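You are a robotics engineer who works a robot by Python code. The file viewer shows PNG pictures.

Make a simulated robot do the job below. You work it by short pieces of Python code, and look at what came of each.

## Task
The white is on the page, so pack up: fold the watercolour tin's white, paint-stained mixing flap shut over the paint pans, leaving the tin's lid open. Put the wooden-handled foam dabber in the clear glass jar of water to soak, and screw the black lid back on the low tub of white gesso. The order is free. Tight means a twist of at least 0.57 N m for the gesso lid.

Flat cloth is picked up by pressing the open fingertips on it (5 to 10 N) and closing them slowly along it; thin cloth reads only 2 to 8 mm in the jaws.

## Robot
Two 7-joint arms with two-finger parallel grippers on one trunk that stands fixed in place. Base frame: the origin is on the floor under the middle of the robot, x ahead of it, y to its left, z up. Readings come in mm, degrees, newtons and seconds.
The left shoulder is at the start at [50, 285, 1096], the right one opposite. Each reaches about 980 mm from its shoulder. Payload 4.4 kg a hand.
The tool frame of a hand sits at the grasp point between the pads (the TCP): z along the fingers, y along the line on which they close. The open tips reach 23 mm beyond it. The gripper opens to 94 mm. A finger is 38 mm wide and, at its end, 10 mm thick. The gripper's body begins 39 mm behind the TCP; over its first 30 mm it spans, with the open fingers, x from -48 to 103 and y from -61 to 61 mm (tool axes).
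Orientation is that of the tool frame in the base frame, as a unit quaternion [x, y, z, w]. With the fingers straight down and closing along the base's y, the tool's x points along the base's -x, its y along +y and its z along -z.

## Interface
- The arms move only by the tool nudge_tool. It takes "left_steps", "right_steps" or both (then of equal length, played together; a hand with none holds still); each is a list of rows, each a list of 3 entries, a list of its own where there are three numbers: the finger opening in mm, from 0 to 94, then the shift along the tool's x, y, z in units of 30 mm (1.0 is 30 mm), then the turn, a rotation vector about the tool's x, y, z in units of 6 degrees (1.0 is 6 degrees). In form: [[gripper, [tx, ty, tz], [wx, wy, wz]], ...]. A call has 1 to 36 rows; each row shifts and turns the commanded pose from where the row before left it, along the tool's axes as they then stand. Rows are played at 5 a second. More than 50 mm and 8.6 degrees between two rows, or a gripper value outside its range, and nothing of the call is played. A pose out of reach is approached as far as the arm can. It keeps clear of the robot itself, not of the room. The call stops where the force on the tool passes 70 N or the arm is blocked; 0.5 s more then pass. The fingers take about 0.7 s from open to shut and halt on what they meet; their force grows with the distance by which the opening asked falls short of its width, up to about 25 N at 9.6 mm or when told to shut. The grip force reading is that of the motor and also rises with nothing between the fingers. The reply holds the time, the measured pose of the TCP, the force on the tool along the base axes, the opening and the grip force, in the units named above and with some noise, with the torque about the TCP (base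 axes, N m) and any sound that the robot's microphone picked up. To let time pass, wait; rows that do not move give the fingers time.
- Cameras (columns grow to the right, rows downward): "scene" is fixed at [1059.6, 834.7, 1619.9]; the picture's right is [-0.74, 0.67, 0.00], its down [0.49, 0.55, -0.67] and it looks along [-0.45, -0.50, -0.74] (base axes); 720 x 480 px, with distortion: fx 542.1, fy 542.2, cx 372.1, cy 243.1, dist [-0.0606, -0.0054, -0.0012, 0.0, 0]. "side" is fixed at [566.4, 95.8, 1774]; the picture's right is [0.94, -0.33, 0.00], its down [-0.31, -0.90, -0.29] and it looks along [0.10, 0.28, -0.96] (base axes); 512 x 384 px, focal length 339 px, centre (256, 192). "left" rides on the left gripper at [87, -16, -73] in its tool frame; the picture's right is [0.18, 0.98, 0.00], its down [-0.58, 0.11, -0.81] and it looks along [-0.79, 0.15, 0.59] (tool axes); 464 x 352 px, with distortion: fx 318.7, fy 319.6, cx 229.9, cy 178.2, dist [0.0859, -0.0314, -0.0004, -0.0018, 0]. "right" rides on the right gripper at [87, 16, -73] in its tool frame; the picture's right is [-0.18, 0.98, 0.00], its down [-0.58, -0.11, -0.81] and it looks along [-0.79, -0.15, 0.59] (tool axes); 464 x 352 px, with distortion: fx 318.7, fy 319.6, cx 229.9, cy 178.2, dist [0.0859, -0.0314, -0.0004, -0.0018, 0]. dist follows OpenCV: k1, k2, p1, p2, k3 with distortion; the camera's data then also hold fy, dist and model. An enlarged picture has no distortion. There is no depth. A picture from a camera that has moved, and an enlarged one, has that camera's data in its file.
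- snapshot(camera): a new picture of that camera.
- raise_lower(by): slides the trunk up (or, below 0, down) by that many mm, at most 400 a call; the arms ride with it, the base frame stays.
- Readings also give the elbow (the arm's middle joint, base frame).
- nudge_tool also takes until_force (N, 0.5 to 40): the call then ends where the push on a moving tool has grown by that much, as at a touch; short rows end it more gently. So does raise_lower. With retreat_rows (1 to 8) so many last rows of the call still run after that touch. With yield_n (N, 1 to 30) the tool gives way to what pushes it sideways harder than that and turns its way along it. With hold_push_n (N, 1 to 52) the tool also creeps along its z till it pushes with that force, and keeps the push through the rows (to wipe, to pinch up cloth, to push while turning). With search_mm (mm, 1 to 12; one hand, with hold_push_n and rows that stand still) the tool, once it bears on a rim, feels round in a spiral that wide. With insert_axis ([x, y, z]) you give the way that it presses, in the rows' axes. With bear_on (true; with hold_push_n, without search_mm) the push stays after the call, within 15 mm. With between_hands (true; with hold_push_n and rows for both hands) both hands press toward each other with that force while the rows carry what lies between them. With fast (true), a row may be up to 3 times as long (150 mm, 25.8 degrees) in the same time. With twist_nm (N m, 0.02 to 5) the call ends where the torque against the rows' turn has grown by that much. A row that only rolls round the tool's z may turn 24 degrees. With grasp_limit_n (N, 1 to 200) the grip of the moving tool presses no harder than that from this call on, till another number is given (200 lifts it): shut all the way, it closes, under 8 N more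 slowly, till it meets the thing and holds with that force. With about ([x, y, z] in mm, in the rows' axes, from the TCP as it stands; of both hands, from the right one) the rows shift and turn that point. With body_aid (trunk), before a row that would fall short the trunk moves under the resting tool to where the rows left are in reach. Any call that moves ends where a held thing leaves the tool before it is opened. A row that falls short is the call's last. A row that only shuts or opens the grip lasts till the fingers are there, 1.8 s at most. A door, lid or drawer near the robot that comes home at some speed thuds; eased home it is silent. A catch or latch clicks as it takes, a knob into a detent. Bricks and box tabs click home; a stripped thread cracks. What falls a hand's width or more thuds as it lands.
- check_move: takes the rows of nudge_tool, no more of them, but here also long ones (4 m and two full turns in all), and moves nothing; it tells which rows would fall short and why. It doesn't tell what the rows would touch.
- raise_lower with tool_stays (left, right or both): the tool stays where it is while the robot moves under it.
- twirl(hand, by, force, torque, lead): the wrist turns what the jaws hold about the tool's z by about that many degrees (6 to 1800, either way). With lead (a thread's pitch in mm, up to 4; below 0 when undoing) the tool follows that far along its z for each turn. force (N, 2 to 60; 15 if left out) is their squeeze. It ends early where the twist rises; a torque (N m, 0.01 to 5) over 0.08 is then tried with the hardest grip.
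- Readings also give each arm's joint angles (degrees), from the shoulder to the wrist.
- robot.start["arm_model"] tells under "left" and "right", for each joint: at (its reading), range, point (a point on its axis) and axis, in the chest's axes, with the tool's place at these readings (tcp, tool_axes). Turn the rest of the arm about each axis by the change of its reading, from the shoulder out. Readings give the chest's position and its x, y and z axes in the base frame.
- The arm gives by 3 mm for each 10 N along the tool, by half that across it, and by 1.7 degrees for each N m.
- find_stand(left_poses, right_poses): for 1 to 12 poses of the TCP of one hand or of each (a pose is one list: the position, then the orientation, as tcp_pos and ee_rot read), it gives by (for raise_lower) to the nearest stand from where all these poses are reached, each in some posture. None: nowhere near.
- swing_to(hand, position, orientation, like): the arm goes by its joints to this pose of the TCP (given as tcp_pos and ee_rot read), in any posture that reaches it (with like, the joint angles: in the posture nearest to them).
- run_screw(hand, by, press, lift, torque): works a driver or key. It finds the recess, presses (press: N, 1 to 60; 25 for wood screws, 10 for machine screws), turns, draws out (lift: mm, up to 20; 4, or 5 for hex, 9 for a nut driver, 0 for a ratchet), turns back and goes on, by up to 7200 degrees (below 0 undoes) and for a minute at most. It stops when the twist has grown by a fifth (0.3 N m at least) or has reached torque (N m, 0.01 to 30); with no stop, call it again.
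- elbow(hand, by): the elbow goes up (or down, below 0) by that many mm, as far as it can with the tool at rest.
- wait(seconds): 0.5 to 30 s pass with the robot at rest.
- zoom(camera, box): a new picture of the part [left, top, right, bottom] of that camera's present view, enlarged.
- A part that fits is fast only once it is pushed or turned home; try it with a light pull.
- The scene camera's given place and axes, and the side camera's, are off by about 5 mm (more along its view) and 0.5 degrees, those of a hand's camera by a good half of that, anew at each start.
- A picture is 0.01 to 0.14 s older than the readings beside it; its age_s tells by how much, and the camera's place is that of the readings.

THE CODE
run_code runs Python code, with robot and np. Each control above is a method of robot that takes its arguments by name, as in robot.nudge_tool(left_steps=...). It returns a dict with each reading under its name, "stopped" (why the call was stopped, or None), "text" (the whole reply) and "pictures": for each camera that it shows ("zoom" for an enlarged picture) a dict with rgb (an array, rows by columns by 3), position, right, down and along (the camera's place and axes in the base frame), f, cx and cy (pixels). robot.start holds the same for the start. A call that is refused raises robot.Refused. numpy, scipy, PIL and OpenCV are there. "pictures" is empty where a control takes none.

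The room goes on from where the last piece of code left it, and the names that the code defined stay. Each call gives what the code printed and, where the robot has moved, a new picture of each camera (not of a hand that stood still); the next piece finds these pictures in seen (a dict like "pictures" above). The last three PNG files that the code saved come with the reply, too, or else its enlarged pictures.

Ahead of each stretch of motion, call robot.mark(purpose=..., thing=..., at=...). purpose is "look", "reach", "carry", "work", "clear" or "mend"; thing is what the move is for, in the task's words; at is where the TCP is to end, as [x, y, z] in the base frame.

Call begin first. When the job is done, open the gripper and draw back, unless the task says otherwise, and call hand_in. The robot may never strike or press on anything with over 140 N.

Request:
begin()

```text
The code runs in /workdir/runs/start0.
t: 0.0
left_tcp_pos: [520.4, 512.0, 1145.8]
left_ee_rot: [0.0, 1.0, 0.0, 0.0]
left_wrist_force: [-0.2, -0.7, -0.9]
left_torque: [0.0, 0.01, 0.0]
left_opening: 93.8
left_finger_force: 0.1
left_joint angles: [103.3, 71.3, -76.4, 98.8, 98.9, -115.2, 30.0]
left_elbow: [197.0, 676.3, 1136.1]
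right_tcp_pos: [611.4, 8.4, 1121.9]
right_ee_rot: [0.0, 1.0, 0.0, 0.001]
right_wrist_force: [0.1, -0.3, 0.2]
right_torque: [0.01, -0.02, 0.0]
right_opening: 94.1
right_finger_force: 0.1
right_joint angles: [91.4, 7.9, -64.8, 78.3, 85.9, -115.2, 69.8]
right_elbow: [469.8, -325.7, 1112.9]
trunk travel left (down, up): [-175.0, 388.0]
chest position: [-0.2, 0.5, 1095.6]
chest axes: [[1.0, -0.0002, 0.0], [0.0002, 1.0, 0.0], [0.0, 0.0, 1.0]]
at 0 s; pictures: scene, right, left, side
```

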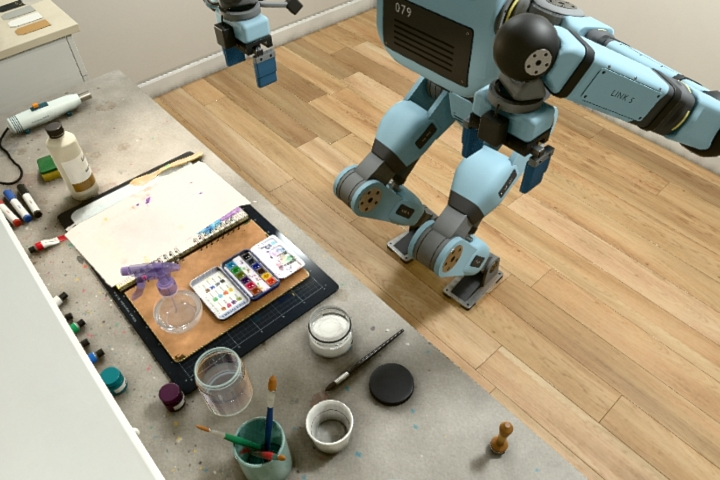

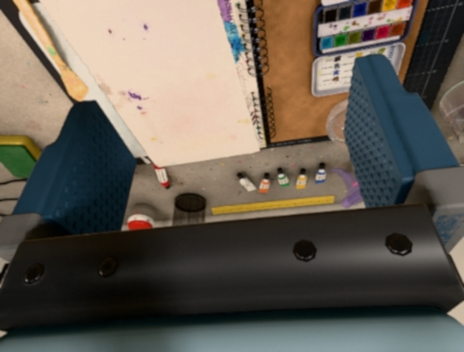

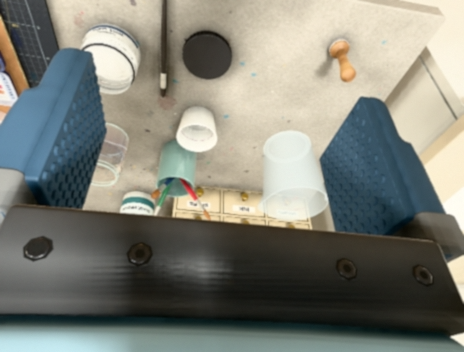

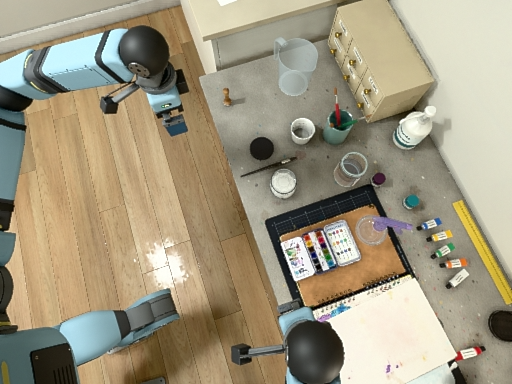

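```python
import json
print(robot.start.keys())
for k,v in robot.start['pictures'].items():
    print(k,{a:(b if a!='rgb' else b.shape) for a,b in v.items()})
print(robot.start['arm_model'])
z1=robot.zoom(camera='scene',box=[180,220,320,330])
z2=robot.zoom(camera='side',box=[265,210,375,290])
z3=robot.zoom(camera='left',box=[60,0,260,150])
print({a:(b if a!='rgb' else b.shape) for a,b in z1['pictures']['zoom'].items()})
```

```text
dict_keys(['stopped', 'text', 't', 'left_tcp_pos', 'left_ee_rot', 'left_wrist_force', 'left_torque', 'left_opening', 'left_finger_force', 'left_joint angles', 'left_elbow', 'right_tcp_pos', 'right_ee_rot', 'right_wrist_force', 'right_torque', 'right_opening', 'right_finger_force', 'right_joint angles', 'right_elbow', 'trunk travel left (down, up)', 'chest position', 'chest axes', 'pictures', 'arm_model'])
scene {'position': array([1059.6,  834.7, 1619.9]), 'right': array([-0.7424,  0.67  ,  0.    ]), 'down': array([ 0.4946,  0.5481, -0.6746]), 'along': array([-0.4519, -0.5008, -0.7382]), 'f': 542.1, 'cx': 372.1, 'cy': 243.1, 'fy': 542.2, 'dist': array([-0.0606, -0.0054, -0.0012,  0.    ,  0.    ]), 'model': 'radial', 'age_s': 0.042, 'rgb': (480, 720, 3)}
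right {'position': array([ 524.7,   24.9, 1196.5]), 'right': array([ 0.1845,  0.9828, -0.    ]), 'down': array([ 0.5821, -0.1092,  0.8057]), 'along': array([ 0.7919, -0.1486, -0.5923]), 'f': 318.7, 'cx': 229.9, 'cy': 178.2, 'fy': 319.6, 'dist': array([ 0.0859, -0.0314, -0.0004, -0.0018,  0.    ]), 'model': 'radial', 'age_s': 0.04, 'rgb': (352, 464, 3)}
left {'position': array([ 433.5,  497.5, 1219.1]), 'right': array([-1.836e-01,  9.830e-01,  9.000e-04]), 'down': array([0.5812, 0.1078, 0.8066]), 'along': array([ 0.7928,  0.1486, -0.5911]), 'f': 318.7, 'cx': 229.9, 'cy': 178.2, 'fy': 319.6, 'dist': array([ 0.0859, -0.0314, -0.0004, -0.0018,  0.    ]), 'model': 'radial', 'age_s': 0.044, 'rgb': (352, 464, 3)}
side {'position': array([ 566.4,   95.8, 1774. ]), 'right': array([ 0.9447, -0.3279,  0.    ]), 'down': array([-0.3135, -0.9032, -0.2931]), 'along': array([ 0.0961,  0.2769, -0.9561]), 'f': 339.2, 'cx': 256.0, 'cy': 192.0, 'age_s': 0.025, 'rgb': (384, 512, 3)}
{'left': {'at': [103.33, 71.26, -76.36, 98.77, 98.93, -115.17, 30.01], 'range': [[-66.0, 170.0], [-23.0, 147.0], [-147.0, 147.0], [2.0, 144.0], [-164.0, 164.0], [-115.0, 115.0], [-172.0, 172.0]], 'point': [[50.0, 209.4, 0.0], [50.0, 285.0, 0.0], [89.4, 404.3, 9.3], [198.1, 676.5, 39.9], [307.1, 636.3, 97.2], [520.3, 513.1, 212.9], [520.3, 513.1, 157.9]], 'axis': [[0.0, -1.0, 0.0], [-0.2306, 0.0, 0.973], [-0.3125, -0.947, -0.0741], [0.4414, -0.0757, -0.8941], [-0.7836, 0.4529, -0.4252], [-0.5004, -0.8658, -0.0001], [0.0, -0.0001, 1.0]], 'slides': [False, False, False, False, False, False, False], 'tcp': [520.3, 513.1, 50.9], 'tool_axes': [[-1.0, 0.0003, 0.0], [0.0003, 1.0, 0.0001], [0.0, 0.0001, -1.0]]}, 'right': {'at': [91.38, 7.88, -64.75, 78.26, 85.92, -115.16, 69.79], 'range': [[-66.0, 170.0], [-23.0, 147.0],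 [-147.0, 147.0], [2.0, 144.0], [-164.0, 164.0], [-115.0, 115.0], [-172.0, 172.0]], 'point': [[50.0, -209.4, 0.0], [50.0, -285.0, 0.0], [174.8, -302.3, 3.0], [468.2, -324.7, 18.6], [527.1, -222.3, 71.8], [612.2, 8.7, 187.5], [612.2, 8.7, 132.5]], 'axis': [[0.0, -1.0, 0.0], [0.0241, 0.0, -0.9997], [0.9903, -0.1371, 0.0239], [-0.0803, -0.4225, 0.9028], [0.3128, 0.8493, 0.4253], [0.9383, -0.3458, 0.0004], [0.0004, -0.0001, -1.0]], 'slides': [False, False, False, False, False, False, False], 'tcp': [612.3, 8.7, 25.5], 'tool_axes': [[-1.0, 0.0002, -0.0004], [0.0002, 1.0, -0.0001], [0.0004, -0.0001, -1.0]]}}
{'position': array([1059.6,  834.7, 1619.9]), 'right': array([-0.7424,  0.67  ,  0.    ]), 'down': array([ 0.4946,  0.5481, -0.6746]), 'along': array([-0.4519, -0.5008, -0.7382]), 'f': 2353.1, 'cx': 894.0, 'cy': 100.8, 'age_s': 0.042, 'rgb': (482, 720, 3)}
at 0 s; pictures: 002_zoom.png, 003_zoom.png, 004_zoom.png
```

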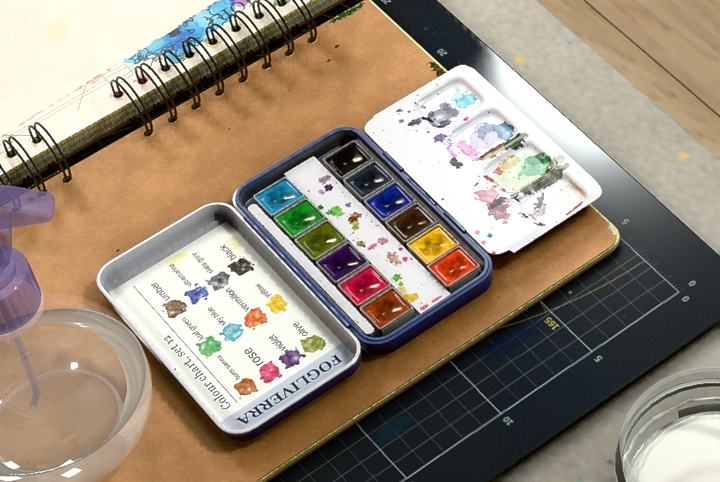

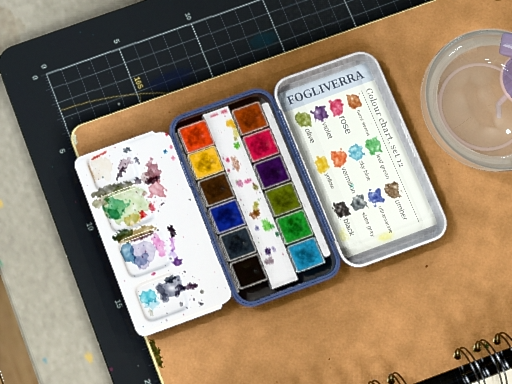

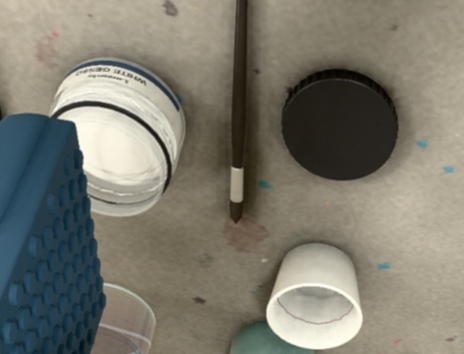

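```python
import cv2
from PIL import Image, ImageDraw
from scipy.spatial.transform import Rotation as R
from scipy.optimize import least_squares
Z={}
Z['tin_scene']=z1['pictures']['zoom'];Z['tin_side']=z2['pictures']['zoom'];Z['tub_left']=z3['pictures']['zoom']
def zm(name,cam,box):
    Z[name]=robot.zoom(camera=cam,box=box)['pictures']['zoom']; return Z[name]
def ray(p,u,v):
    if 'dist' in p and p.get('dist') is not None:
        K=np.array([[p['f'],0,p['cx']],[0,p.get('fy',p['f']),p['cy']],[0,0,1.]])
        x,y=cv2.undistortPoints(np.array([[[u,v]]],float),K,np.array(p['dist'],float))[0,0]
    else:
        x=(u-p['cx'])/p['f'];y=(v-p['cy'])/p['f']
    d=x*np.array(p['right'])+y*np.array(p['down'])+np.array(p['along'])
    return np.array(p['position'],float),d/np.linalg.norm(d)
def proj(p,P):
    P=np.atleast_2d(np.array(P,float))-p['position']
    c=np.stack([P@p['right'],P@p['down'],P@p['along']],1)
    if 'dist' in p and p.get('dist') is not None:
        K=np.array([[p['f'],0,p['cx']],[0,p.get('fy',p['f']),p['cy']],[0,0,1.]])
        return cv2.projectPoints(c,np.zeros(3),np.zeros(3),K,np.array(p['dist'],float))[0][:,0]
    return np.stack([c[:,0]/c[:,2]*p['f']+p['cx'],c[:,1]/c[:,2]*p['f']+p['cy']],1)
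def atz(p,u,v,z):
    o,d=ray(p,u,v);return o+d*(z-o[2])/d[2]
def tri(*obs):
    A=np.zeros((3,3));b=np.zeros(3);rs=[]
    for p,u,v in obs:
        o,d=ray(p,u,v);M=np.eye(3)-np.outer(d,d);A+=M;b+=M@o;rs.append((o,M))
    X=np.linalg.solve(A,b)
    return X.round(1),[round(float(np.linalg.norm(M@(X-o))),1) for o,M in rs]
zm('tub_scene','scene',[295,295,425,415])
zm('tub_side','side',[235,125,315,205])
zm('dab_scene','scene',[460,410,550,470])
```

```text
at 0 s; pictures: 005_zoom.png, 006_zoom.png, 007_zoom.png
```

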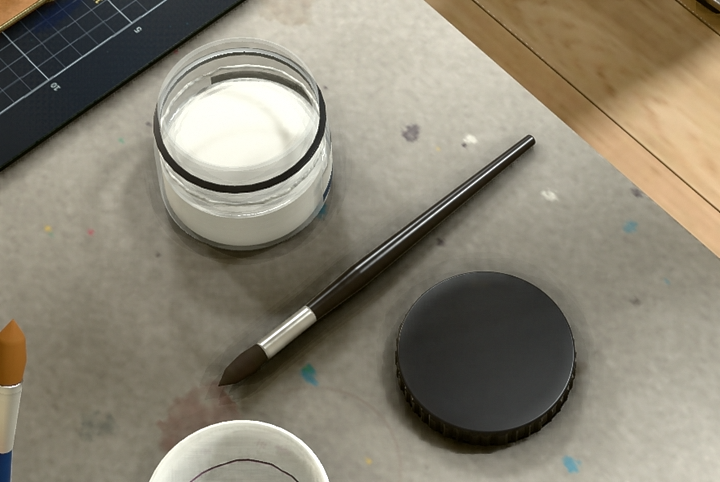

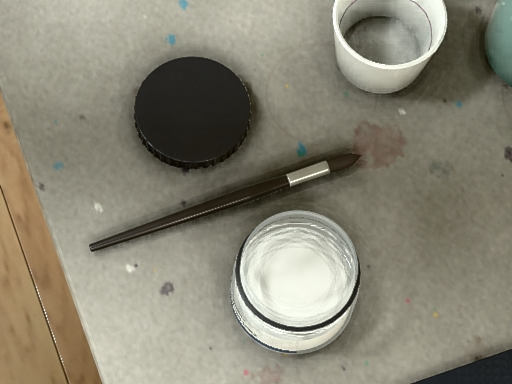

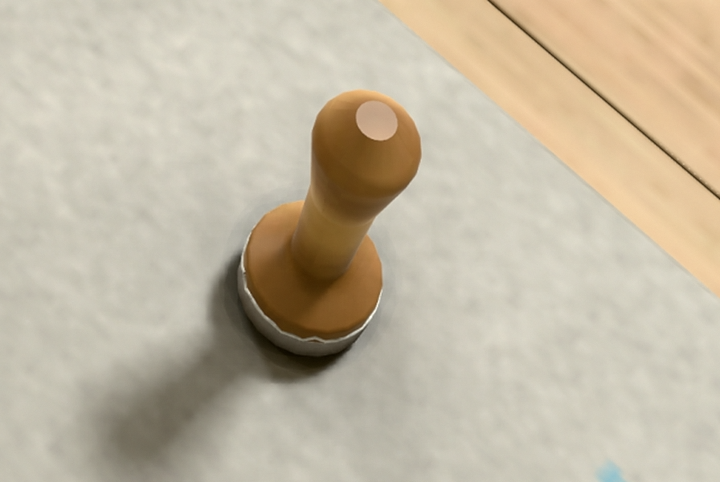

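```python
zm('dab_side','side',[195,72,259,120])
zm('dab_left','left',[300,25,380,95])
zm('jar_scene','scene',[160,330,300,430])
```

```text
at 0 s; pictures: 008_zoom.png, 009_zoom.png, 010_zoom.png
```

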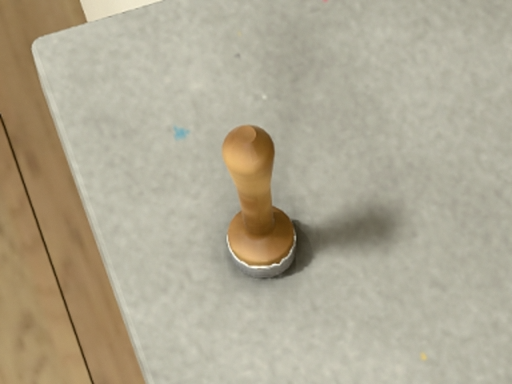

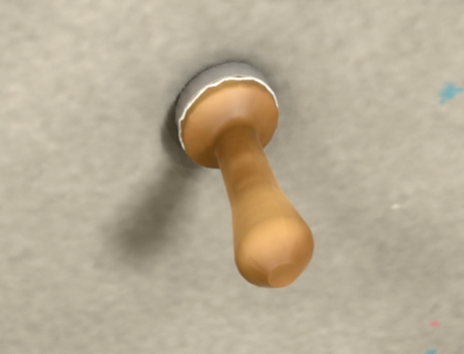

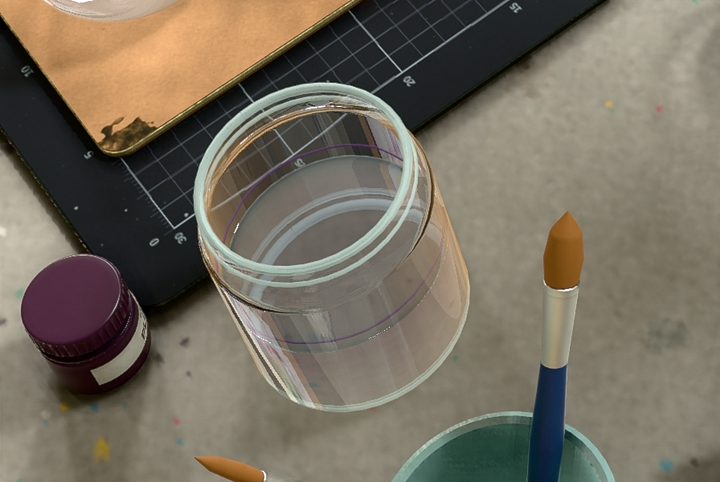

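```python
zm('jar_side','side',[310,135,398,201])
zm('tin_right','right',[290,0,430,105])
zm('all_side','side',[190,20,470,300])
```

```text
at 0 s; pictures: 011_zoom.png, 012_zoom.png, 013_zoom.png
```

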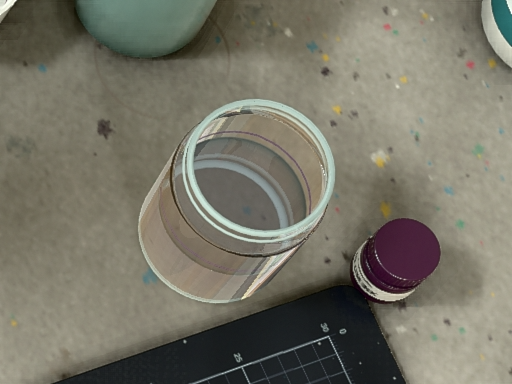

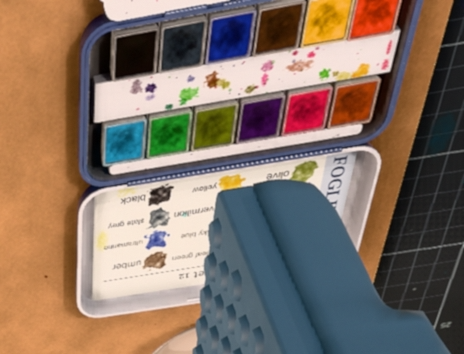

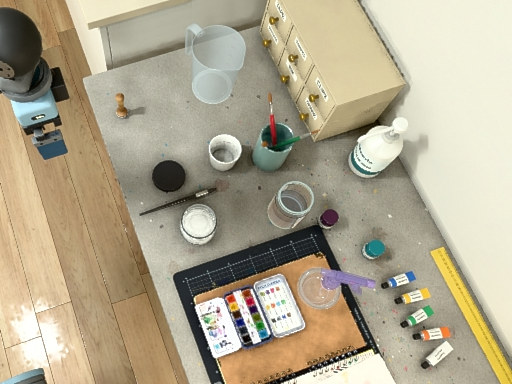

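```python
pts={
'blue1':[('tub_scene',309,374),('tub_side',302,150),('tub_left',264,185)],
'btip':[('tub_scene',219,385),('tub_side',362,155),('tub_left',236,223)],
'bend':[('tub_scene',533,138),('tub_side',90,247)],
'dark':[('tub_scene',410,132),('tub_side',167,288),('tub_left',170,8)],
'blue2':[('tub_scene',571,464),('tub_side',172,40),('tub_left',422,144)],
'dabtop':[('dab_scene',377,120),('dab_side',247,133),('dab_left',283,275)],
'blue3':[('dab_scene',609,472),('dab_side',180,133),('dab_left',449,92)],
'pan_black':[('tin_scene',346,160),('tin_side',248,272),('tin_right',135,55)],
'pan_sky':[('tin_scene',277,196),('tin_side',307,255),('tin_right',125,142)],
'pan_sienna':[('tin_scene',386,309),('tin_side',250,118),('tin_right',354,101)],
'pan_verm':[('tin_scene',454,268),('tin_side',195,136),('tin_right',375,15)],
'umber':[('tin_scene',175,308),('tin_side',393,189),('tin_right',155,260)],
'black':[('tin_scene',241,265),('tin_side',343,209),('tin_right',160,194)],
'redspot':[('tub_scene',90,232),('tub_side',407,300),('jar_scene',659,108)],
'yel':[('tub_scene',48,229),('tub_side',436,315),('jar_scene',609,104),('jar_side',14,323)],
}
for k,o in pts.items():
    print(k,tri(*[(Z[n],u,v) for n,u,v in o]), tri(*[(Z[n],u,v) for n,u,v in o[:2]]))
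```

```text
blue1 (array([793.9, 472.5, 757.5]), [2.4, 2.3, 3.6]) (array([794.5, 474.6, 758.5]), [1.2, 1.2])
btip (array([828.3, 453.4, 764. ]), [2.3, 3.0, 3.5]) (array([829.1, 455.5, 765.9]), [1.6, 1.6])
bend (array([638. , 454.4, 760.9]), [0.6, 0.6]) (array([638. , 454.4, 760.9]), [0.6, 0.6])
dark (array([676.4, 410.1, 757.1]), [1.2, 1.8, 2.7]) (array([677.2, 411.6, 757.8]), [0.3, 0.3])
blue2 (array([738.6, 578.7, 757.7]), [2.1, 1.8, 3.1]) (array([738.9, 580.4, 758.7]), [0.9, 0.9])
dabtop (array([681.4, 717.3, 843. ]), [1.2, 2.4, 3.3]) (array([681.8, 718.5, 845.4]), [0.0, 0.0])
blue3 (array([664.9, 782.5, 760.2]), [1.4, 2.2, 3.4]) (array([665. , 783.7, 762.2]), [0.0, 0.0])
pan_black (array([762. , 113.4, 774.6]), [1.6, 1.4, 1.1]) (array([761.5, 112.6, 772.8]), [1.2, 1.2])
pan_sky (array([799.3, 111.2, 775.4]), [2.0, 2.2, 0.6]) (array([799.1, 110.5, 774.3]), [2.0, 2.0])
pan_sienna (array([798.4, 201.7, 775.2]), [1.6, 1.7, 0.2]) (array([798.4, 201.5, 774.9]), [1.6, 1.6])
pan_verm (array([762.2, 202.3, 775.4]), [1.9, 0.9, 1.4]) (array([761.5, 202.2, 774. ]), [1.2, 1.2])
umber (array([867.8, 130.7, 768.1]), [2.8, 2.2, 0.6]) (array([867.6, 130.9, 767.9]), [2.5, 2.5])
black (array([832.5, 129.8, 768.5]), [2.6, 2.6, 0.1]) (array([832.5, 129.8, 768.5]), [2.6, 2.6])
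redspot (array([822.2, 353.1, 757. ]), [0.7, 1.6, 0.9]) (array([822.6, 352.8, 757. ]), [1.1, 1.1])
yel (array([836.3, 337.7, 756.4]), [1.8, 1.9, 1.8, 1.6]) (array([836.3, 337.6, 756. ]), [1.9, 1.9])
at 0 s; pictures: none, as the robot has not moved
```

```python
zm('flap_scene','scene',[240,226,318,290])
zm('flap_side','side',[270,228,340,286])
zm('flap_scene2','scene',[265,250,315,290])
```

```text
at 0 s; pictures: 014_zoom.png, 015_zoom.png, 016_zoom.png
```

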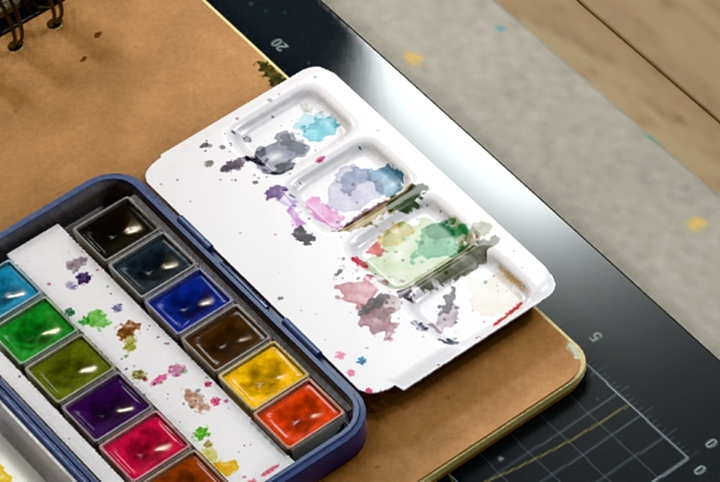

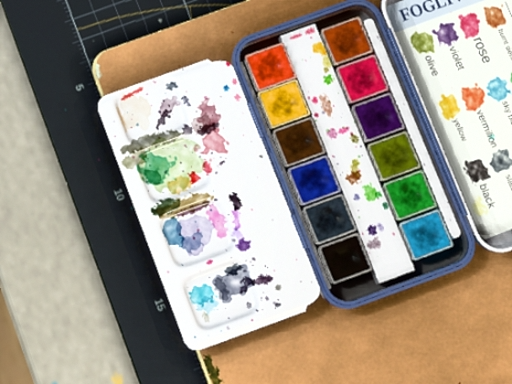

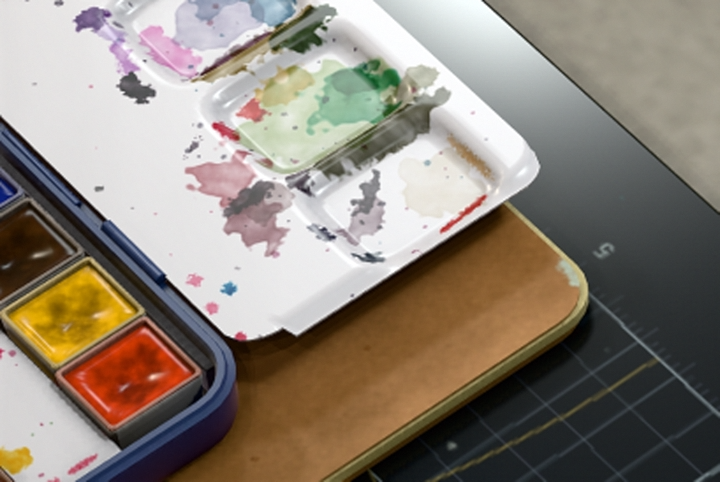

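```python
pts.update({
'f_bluedot':[('flap_scene',362,360),('flap_side',226,90)],
'f_reddot':[('flap_scene',320,159),('flap_side',231,265)],
'f_redstreak':[('flap_scene',508,314),('flap_side',131,93)],
'f_cyan':[('flap_scene',317,125),('flap_side',203,297)],
'f_dark':[('flap_scene',304,235),('flap_side',236,200)],
'f_green':[('flap_scene',440,240),('flap_side',155,168)],
'f_notchL':[('flap_scene',404,390),('flap_side',210,60)],
'f_cornerL':[('flap_scene',554,287),('flap_side',100,100)],
'f_cornerR':[('flap_scene',316,68),('flap_side',194,347)],
'nb_corner':[('flap_scene',585,368),('flap_side',96,55)],
'mat5':[('flap_scene',596,336),('flap_side',80,88)],
'yel2':[('flap_scene',414,58),('flap_side',117,379)],
'greenblot':[('flap_scene',270,72),('flap_side',212,368)],
})
for k,o in pts.items():
    if k[0]=='f' or k in('nb_corner','mat5','yel2','greenblot'): print(k,tri(*[(Z[n],u,v) for n,u,v in o]))
def camof(n): return n.split('_')[1].rstrip('0123456789')
def adj(p,d):
    q=dict(p);Rm=R.from_rotvec(np.radians(d[3:])).as_matrix()
    q['position']=np.array(p['position'])+d[:3]
    for a in('right','down','along'): q[a]=Rm@np.array(p[a])
    return q
cams=['scene','side','left','right']
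sig={'scene':(4,.4),'side':(4,.4),'left':(2,.25),'right':(2,.25)}
use=[k for k in pts if k not in('f_cornerL','f_cornerR','nb_corner','f_green','greenblot')]
X0=np.array([tri(*[(Z[n],u,v) for n,u,v in pts[k]])[0] for k in use])
tab=['blue1','dark','blue2','blue3','redspot','yel','yel2']
def res(x):
    D={c:x[6*i:6*i+6] for i,c in enumerate(cams)};X=x[25:].reshape(-1,3);r=[]
    for c in cams: r+=list(D[c][:3]/sig[c][0])+list(D[c][3:]/sig[c][1])
    for k,P in zip(use,X):
        for n,u,v in pts[k]:
            r+=list((proj(adj(Z[n],D[camof(n)]),P)[0]-[u,v])/1.5)
        if k in tab: r.append((P[2]-x[24])/0.2)
    return np.array(r)
s=least_squares(res,np.r_[np.zeros(24),757,X0.ravel()])
D={c:s.x[6*i:6*i+6] for i,c in enumerate(cams)}
print(s.cost,s.x[24]);print({c:d.round(2) for c,d in D.items()})
for k,P in zip(use,s.x[25:].reshape(-1,3)):print(k,P.round(1))
def C(n): return adj(Z[n],D[camof(n)])
for k in ('f_cornerL','f_cornerR','nb_corner','f_green','greenblot'): print(k,tri(*[(C(n),u,v) for n,u,v in pts[k]]))
```

```text
f_bluedot (array([739. , 198.4, 776. ]), [1.6, 1.6])
f_reddot (array([709.4, 129.1, 777. ]), [6.1, 6.1])
f_redstreak (array([699.3, 210.9, 774.4]), [1.0, 1.0])
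f_cyan (array([697.4, 118. , 773.5]), [1.4, 1.4])
f_dark (array([725.3, 152. , 776.7]), [1.7, 1.7])
f_green (array([697.4, 176.7, 774.1]), [1.4, 1.4])
f_notchL (array([736.8, 213.6, 775.4]), [2.1, 2.1])
f_cornerL (array([684.9, 212.5, 775.7]), [1.2, 1.2])
f_cornerR (array([685.6,  99.9, 774.3]), [1.9, 1.9])
nb_corner (array([691.5, 233.4, 765.3]), [1.2, 1.2])
mat5 (array([680. , 222.5, 759.8]), [1.3, 1.3])
yel2 (array([651.9,  98. , 753.1]), [1.2, 1.2])
greenblot (array([692.1,  88.2, 768.1]), [0.1, 0.1])
76.1852833285496 758.000287764118
{'scene': array([ 2.22,  1.55,  0.8 , -0.36, -0.07, -0.12]), 'side': array([-2.48,  2.72, -5.86, -0.18, -0.11, -0.17]), 'left': array([ 0.61,  0.33,  0.49, -0.1 , -0.1 ,  0.25]), 'right': array([-0.55, -1.4 ,  0.78, -0.15, -0.06, -0.  ])}
blue1 [794.8 470.5 758. ]
btip [829.1 451.4 764.9]
bend [638.6 450.8 761.3]
dark [677.6 407.9 758. ]
blue2 [739.6 576.7 758. ]
dabtop [682.2 715.3 841.6]
blue3 [665.9 780.5 758.1]
pan_black [761.5 110.7 777.7]
pan_sky [798.4 108.5 778.3]
pan_sienna [797.8 198.5 777.3]
pan_verm [762.1 199.  777.7]
umber [866.9 127.5 770.6]
black [831.5 126.8 771.1]
redspot [822.8 348.9 758. ]
yel [836.2 334.1 758. ]
f_bluedot [738.9 195.6 779.1]
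f_reddot [707.7 127.7 780.6]
f_redstreak [699.5 208.1 777.6]
f_cyan [697.4 115.9 777.8]
f_dark [725.2 149.5 780.5]
f_notchL [736.6 210.8 778.3]
mat5 [680.3 219.6 762.9]
yel2 [652.3  96.2 758. ]
f_cornerL (array([684.9, 209.8, 778.9]), [0.5, 0.5])
f_cornerR (array([685.5,  98.1, 778.9]), [0.1, 0.1])
nb_corner (array([691.6, 230.5, 768.2]), [0.4, 0.4])
f_green (array([697.3, 174.2, 777.7]), [0.5, 0.5])
greenblot (array([692. ,  86.4, 772.9]), [2.0, 2.0])
at 0 s; pictures: none, as the robot has not moved
```

```python
zm('gr_scene','scene',[190,0,325,95])
zm('gl_scene','scene',[440,70,620,200])
zm('gl_side','side',[90,20,230,145])
```

```text
at 0 s; pictures: 017_zoom.png, 018_zoom.png, 019_zoom.png
```

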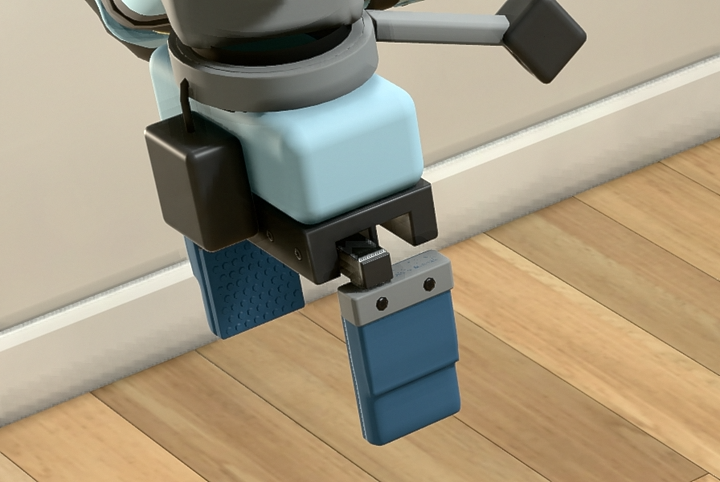

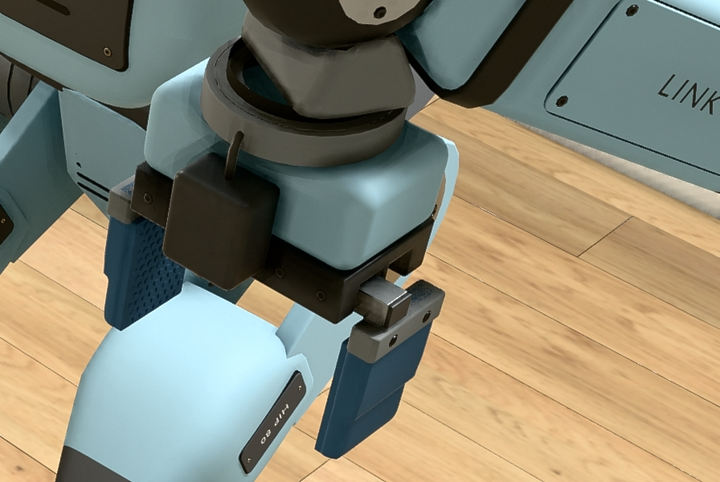

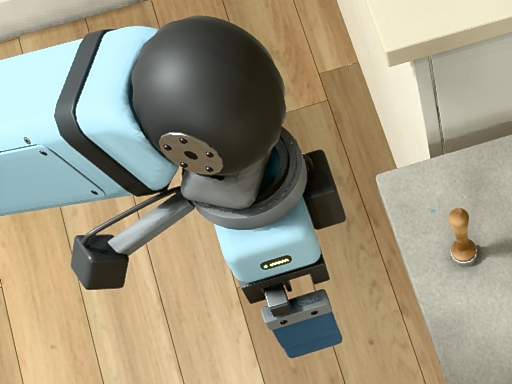

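```python
def circ(c,n=180):
    a=np.linspace(0,2*np.pi,n,endpoint=False)
    return np.stack([c[0]+c[3]*np.cos(a),c[1]+c[3]*np.sin(a),np.full(n,c[2])],1)
def fitc(obs,c0,fix=None):
    def r(c):
        c=c.copy()
        if fix:
            for i,v in fix.items(): c[i]=v
        o=[]
        for p,uv in obs:
            for u,v in uv:
                P=atz(p,u,v,c[2]);o.append(np.hypot(P[0]-c[0],P[1]-c[1])-c[3])
        return o
    s=least_squares(r,np.array(c0,float));c=s.x
    if fix:
        for i,v in fix.items(): c[i]=v
    return c.round(1),np.round(np.std(s.fun),2)
def overlay(p,curves,fn,sc=2):
    im=Image.fromarray(p['rgb']).resize((p['rgb'].shape[1]*sc,p['rgb'].shape[0]*sc),Image.LANCZOS);d=ImageDraw.Draw(im)
    cols=['red','lime','blue','magenta','cyan','yellow']
    for i,P in enumerate(curves):
        uv=(proj(p,P)+0.5)*sc
        for u,v in uv: d.ellipse([u-1,v-1,u+1,v+1],fill=cols[i%6])
    im.save(fn)
lid,e=fitc([(C('tub_scene'),[(398,352),(576,352),(485,271),(488,432)]),(C('tub_side'),[(135,110),(250,110),(192,57),(193,162)]),(C('tub_left'),[(283,125),(398,130),(340,79),(340,180)])],[708,513,772,38]);print('lid',lid,e)
tub,e=fitc([(C('tub_scene'),[(156,105),(320,105),(237,39),(238,172)]),(C('tub_side'),[(241,263),(359,265),(299,211),(300,318)])],[728,380,815,34]);print('tub',tub,e)
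jar,e=fitc([(C('jar_scene'),[(194,200),(417,155),(322,82),(280,273)]),(C('jar_side'),[(186,160),(335,176),(252,99),(265,239)])],[905,360,860,34]);print('jar',jar,e)
jb,e=fitc([(C('jar_scene'),[(340,411),(470,290),(430,372),(290,400)]),(C('jar_side'),[(138,230),(215,303),(165,283)])],[905,360,760,40],{2:760});print('jarb',jb,e)
tb,e=fitc([(C('tub_scene'),[(245,251),(333,180),(170,218),(305,228)]),(C('tub_side'),[(290,353),(231,295),(335,338)])],[728,380,760,40],{2:760});print('tubb',tb,e)
overlay(C('tub_scene'),[circ(lid),circ(tub),circ(tb),circ([lid[0],lid[1],758,lid[3]+1])],'a.png')
overlay(C('tub_side'),[circ(lid),circ(tub),circ(tb),circ([lid[0],lid[1],758,lid[3]+1])],'b.png')
overlay(C('jar_scene'),[circ(jar),circ(jb)],'c.png')
```

```text
lid [733.7 518.6 769.2  38.4] 0.35
tub [752.6 376.5 821.6  35.8] 0.75
jar [954.5 345.  857.2  36.9] 0.34
jarb [955.3 344.7 760.   39.2] 0.58
tubb [752.2 376.1 760.   39.5] 0.71
at 0 s; pictures: a.png, b.png, c.png
```

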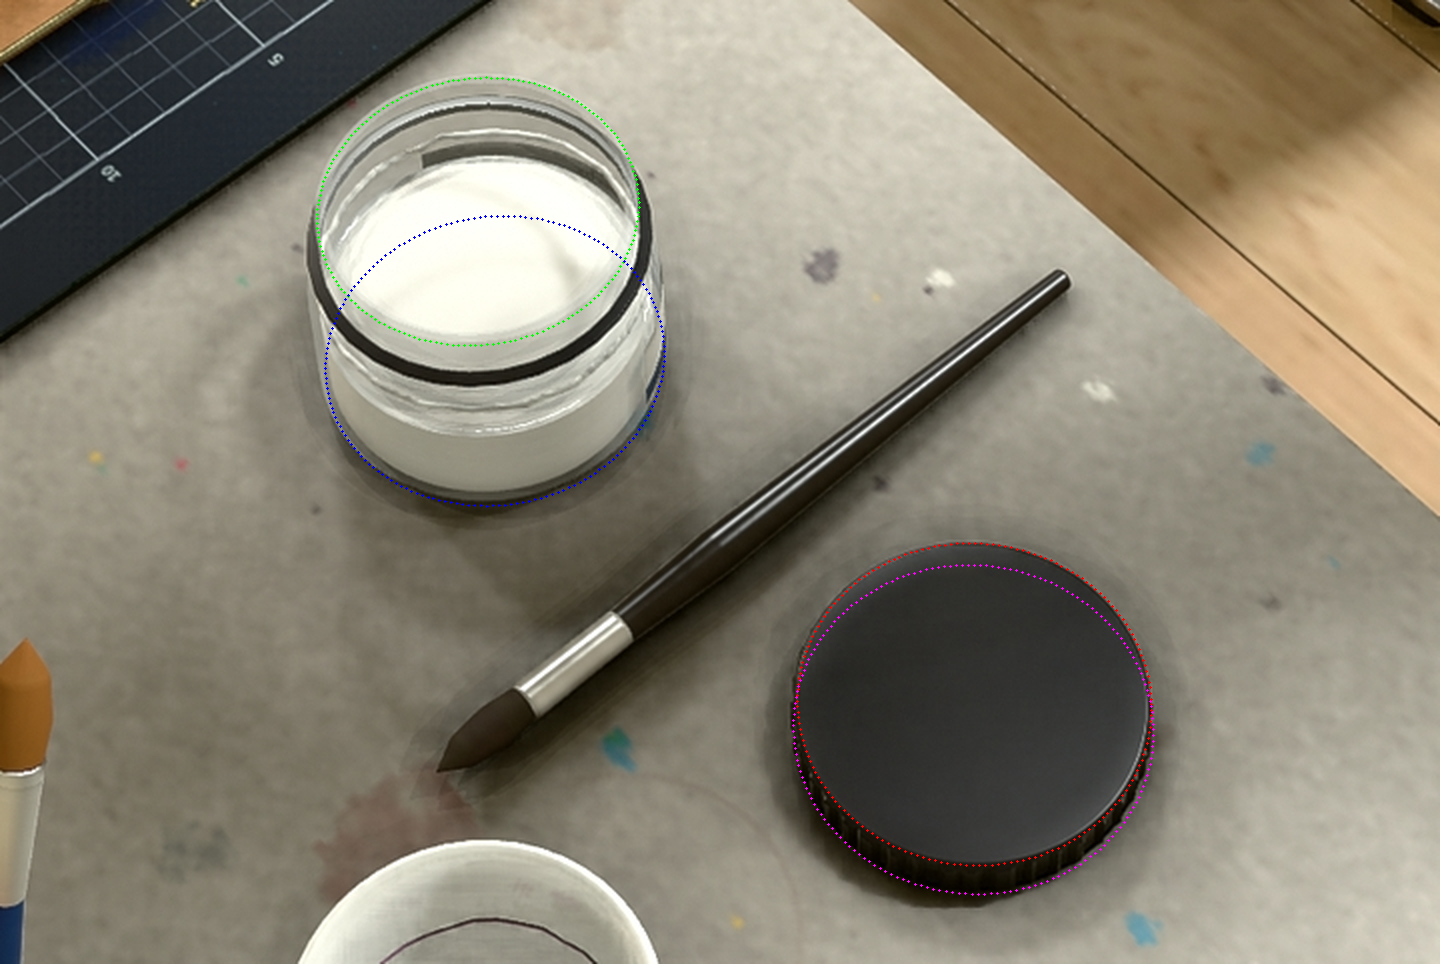

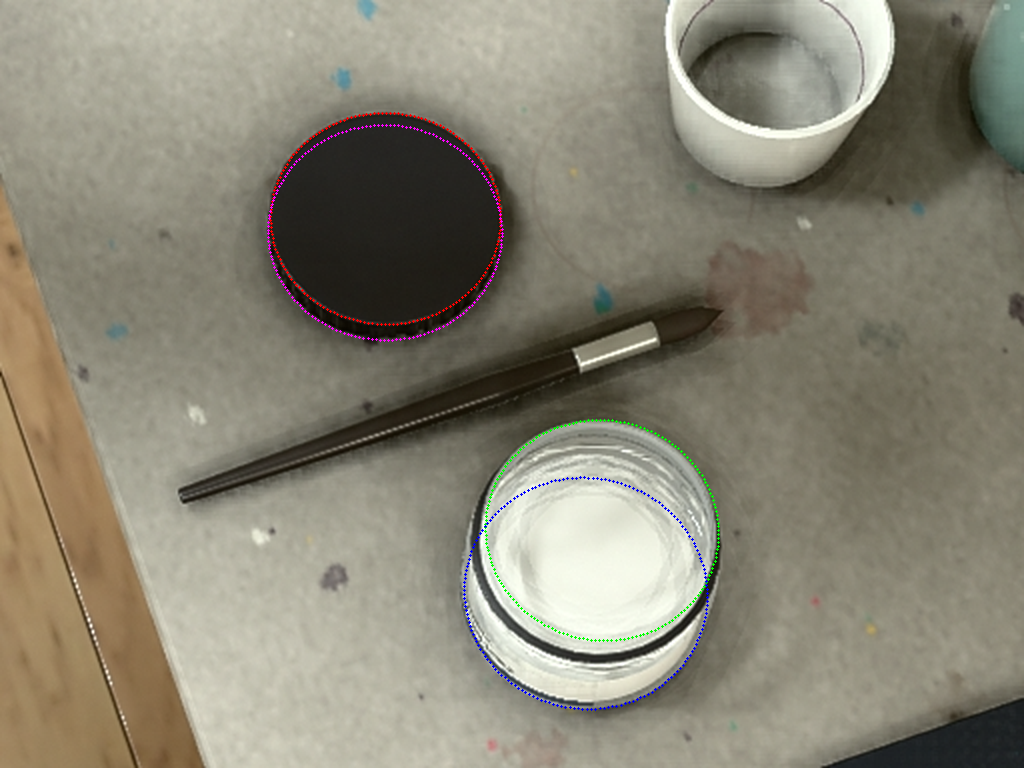

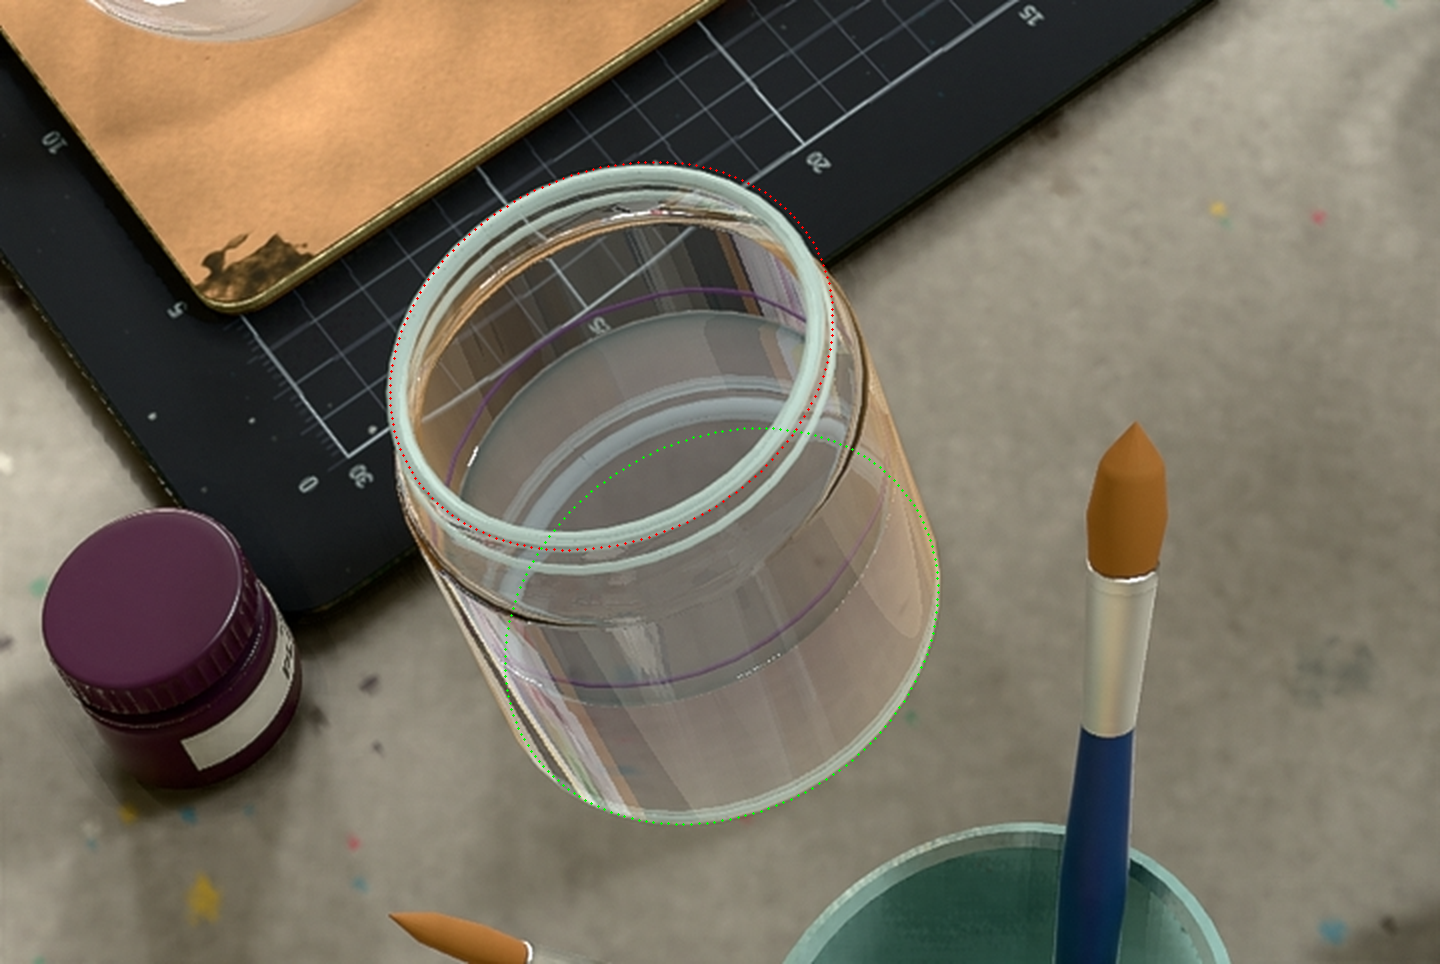

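```python
for nm,(n,u,v,z) in {'kn1':('flap_scene',195,236,779.5),'kn2':('flap_scene',300,340,779.5),'edgeA':('flap_scene',335,78,779.5),'edgeB':('flap_scene',548,268,779.5),
 'edgeAs':('flap_side',99,112,779.5),'edgeBs':('flap_side',186,338,779.5),'rimA':('flap_side',236,70,779.5),'rimB':('flap_side',318,280,779.5),'rimC':('flap_side',385,25,779.5),'rimD':('flap_side',470,235,779.5),
 'nbA':('flap_scene',215,10,767),'nbB':('flap_scene',285,76,767),'nbC':('flap_scene',560,330,767),'matA':('flap_scene',325,3,761),'matB':('flap_scene',715,355,761),'tabA':('flap_scene',452,3,758),'tabB':('flap_scene',715,212,758)}.items():
    print(nm,atz(C(n),u,v,z).round(1))
zm('spr_scene','scene',[105,245,225,345]);zm('spr_side','side',[345,195,425,260]);zm('mug_scene','scene',[185,365,365,480])
```

```text
kn1 [747.4 128.6 779.5]
kn2 [747.5 178.8 779.5]
edgeA [684.1 105.4 779.5]
edgeB [682.7 203.5 779.5]
edgeAs [682.2 205.2 779.5]
edgeBs [683.4 102.8 779.5]
rimA [745.8 202.6 779.5]
rimB [745.8 106.6 779.5]
rimC [815.7 199.3 779.5]
rimD [815.1 102.4 779.5]
nbA [688.5  48.1 767. ]
nbB [688.7  84.1 767. ]
nbC [688.2 214.1 767. ]
matA [660.2  62.2 761. ]
matB [659.7 245.5 761. ]
tabA [630.9  85.  758. ]
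tabB [625.3 202.5 758. ]
at 0 s; pictures: 020_zoom.png, 021_zoom.png, 022_zoom.png
```

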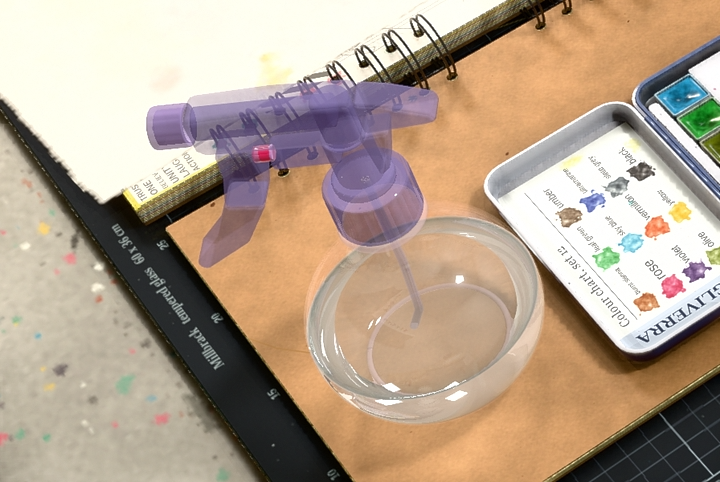

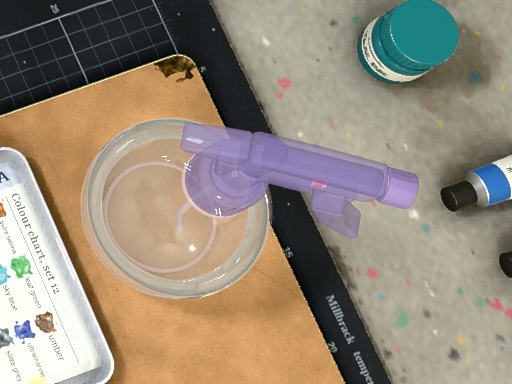

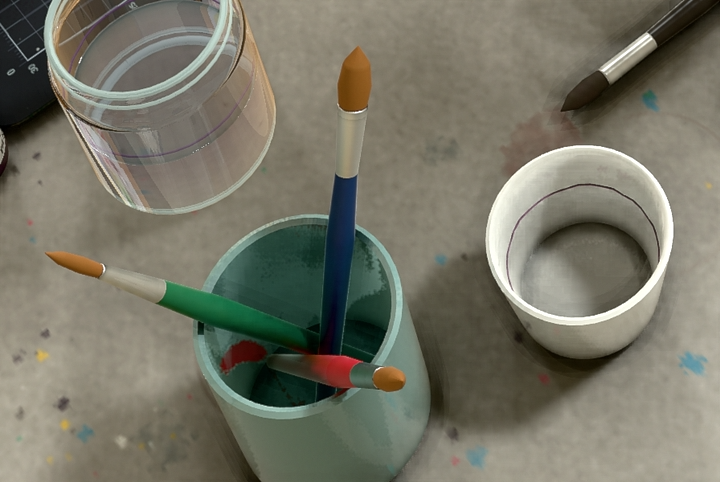

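```python
zm('mug_side','side',[280,75,380,160])
print('spr back',tri((C('spr_scene'),437,100),(C('spr_side'),183,137)),'nozzle',tri((C('spr_scene'),150,127),(C('spr_side'),417,190)))
print('spr body',fitc([(C('spr_scene'),[(305,330),(545,290),(440,422),(460,215)]),(C('spr_side'),[(82,205),(270,205),(178,118),(180,298)])],[940,150,800,45]))
AM=robot.start['arm_model']
def fk(h,q,zc,full=False):
    m=AM[h];T=np.eye(4);P=[]
    for i in range(7):
        a=np.array(m['axis'][i],float);a/=np.linalg.norm(a);pt=np.array(m['point'][i],float)
        P.append((T@np.r_[pt,1])[:3]+[0,0,zc])
        Ri=R.from_rotvec(a*np.radians(q[i]-m['at'][i])).as_matrix();Ti=np.eye(4);Ti[:3,:3]=Ri;Ti[:3,3]=pt-Ri@pt;T=T@Ti
    p=(T@np.r_[m['tcp'],1])[:3]+[0,0,zc];Rm=T[:3,:3]@np.array(m['tool_axes']).T
    return (p,R.from_matrix(Rm),P) if full else (p,R.from_matrix(Rm))
def ik(h,p,Rt,q0,zc,w=0.02):
    rg=np.array(AM[h]['range']);q0=np.clip(np.array(q0,float),rg[:,0]+.01,rg[:,1]-.01)
    def r(q):
        a,b=fk(h,q,zc);return np.r_[a-p,np.degrees((b*Rt.inv()).as_rotvec())*3,w*(q-q0)]
    s=least_squares(r,q0,bounds=(rg[:,0],rg[:,1]));return s.x,np.linalg.norm(s.fun[:6])
def ori(z,x):
    z=np.array(z,float);z/=np.linalg.norm(z);x=np.array(x,float);x-=z*(x@z);x/=np.linalg.norm(x)
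    return R.from_matrix(np.stack([x,np.cross(z,x),z],1))
def pose(r,h): return np.array(r[h+'_tcp_pos'],float),R.from_quat(r[h+'_ee_rot'])
def to_rows(p0,R0,seq):
    rows=[];p=np.array(p0,float);Rc=R0
    for g,pn,Rn in seq:
        t=Rc.inv().apply(np.array(pn)-p);w=np.degrees((Rc.inv()*Rn).as_rotvec())
        rows.append([float(g),[float(a) for a in t/30],[float(a) for a in w/6]]);p=np.array(pn,float);Rc=Rn
    return rows
def show(r,hs=('left','right')):
    print('t',r['t'],'stopped',r['stopped'],'chest',r.get('chest position'))
    for h in hs: print(h,{k[len(h)+1:]:v for k,v in r.items() if k.startswith(h+'_')})
    extra=[l for l in r['text'].split('\n') if not l.startswith(('left_','right_','t:','chest','trunk'))]
    print(extra)
al=np.radians(40)
Rf=ori([np.cos(al),0,-np.sin(al)],[0,-1,0]);print(Rf.as_matrix().round(2))
q=robot.start['right_joint angles']
for p in ([670,154,810],[740,154,860],[800,154,820]):
    q,e=ik('right',np.array(p,float),Rf,q,1095.6);print(q.round(),round(e,1),[a.round() for a in fk('right',q,1095.6,True)[2][3:6]])
```

```text
spr back (array([909.2, 176.3, 922.3]), [0.5, 0.5]) nozzle (array([991.5, 122.3, 926.1]), [0.2, 0.2])
spr body (array([940.8, 157.6, 799.1,  46.9]), np.float64(2.31))
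[[ 0.   -0.64  0.77]
 [-1.    0.    0.  ]
 [ 0.   -0.77 -0.64]]
[  87.   -8. -114.   72.   41.  -68.   12.] 0.0 [array([ 462., -206., 1069.]), array([ 502.,  -93., 1020.]), array([546., 154., 914.])]
[  89.  -10. -111.   61.   46.  -63.    1.] 0.0 [array([ 461., -195., 1084.]), array([ 523.,  -88., 1048.]), array([616., 154., 964.])]
[  83.  -16. -111.   40.   48.  -53.   -8.] 0.0 [array([ 445., -152., 1040.]), array([ 530.,  -61., 1005.]), array([676., 154., 924.])]
at 0 s; pictures: 023_zoom.png
```

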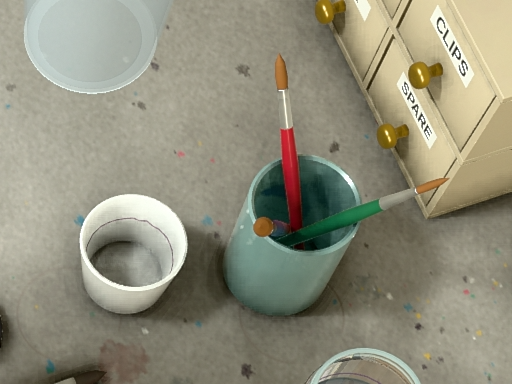

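```python
print('blue brush',tri((C('mug_scene'),358,46),(C('mug_side'),260,228)),'green',tri((C('mug_scene'),45,253),(C('mug_side'),449,178)),'red',tri((C('mug_scene'),404,380),(C('mug_side'),280,54)))
print('cup',fitc([(C('mug_scene'),[(486,235),(673,225),(585,145),(575,325)]),(C('mug_side'),[(80,243),(187,243),(133,195),(135,291)])],[850,540,820,35]))
print('mug',fitc([(C('mug_scene'),[(194,325),(402,305),(310,214),(285,420)]),(C('mug_side'),[(248,200),(360,205),(300,154),(305,253)])],[950,500,860,38]))
from scipy.interpolate import CubicSpline, PchipInterpolator
from scipy.spatial.transform import Slerp
def ease(s): return s*s*(3-2*s)*0.7+0.3*s
def bez(P,s):
    P=[np.array(a,float) for a in P]
    while len(P)>1: P=[a*(1-s)+b*s for a,b in zip(P[:-1],P[1:])]
    return P[0]
def path(P,R0,R1,g0,g1,n,rend=1.0,rstart=0.0,rfun=None):
    ss=np.linspace(0,1,400);B=np.array([bez(P,s) for s in ss]);L=np.r_[0,np.cumsum(np.linalg.norm(np.diff(B,axis=0),axis=1))]
    L=L/L[-1] if L[-1]>1e-6 else ss
    rv=(R0.inv()*R1).as_rotvec();out=[]
    for i in range(1,n+1):
        u=i/n;p=bez(P,np.interp(ease(u),L,ss));w=np.clip((u-rstart)/(rend-rstart),0,1);w=0.5*w+0.5*ease(w)
        out.append((g0+(g1-g0)*min(1,u/0.6),p,rfun(w) if rfun else R0*R.from_rotvec(rv*w)))
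    return out
def stat(rows): print(len(rows),'rows; max step',round(max(np.linalg.norm(r[1])*30 for r in rows),1),'mm',round(max(np.linalg.norm(r[2])*6 for r in rows),1),'deg')
G=44
off=Rf.apply([0,G/2,23]);print(off)
p0,R0=pose(robot.start,'right')
tip=np.array([672,154,779.]);pt=tip-off
seq=path([p0,[620,150,960],pt],R0,Rf,94,G,16,rend=0.95)
rows=to_rows(p0,R0,seq);stat(rows)
ck=robot.check_move(right_steps=rows);print(ck['text'])
```

```text
blue brush (array([910.8, 453.1, 923.8]), [0.4, 0.4]) green (array([1034.8,  446.1,  924.2]), [0.5, 0.5]) red (array([970.3, 562.7, 923.9]), [0.2, 0.2])
cup (array([869.3, 518.6, 812.2,  37. ]), np.float64(0.19))
mug (array([974.8, 489.8, 853.7,  37.6]), np.float64(0.7))
[  3.47769478   0.         -31.63709277]
16 rows; max step 29.9 mm 7.7 deg
every row is in reach
at 0 s; pictures: scene, side
```

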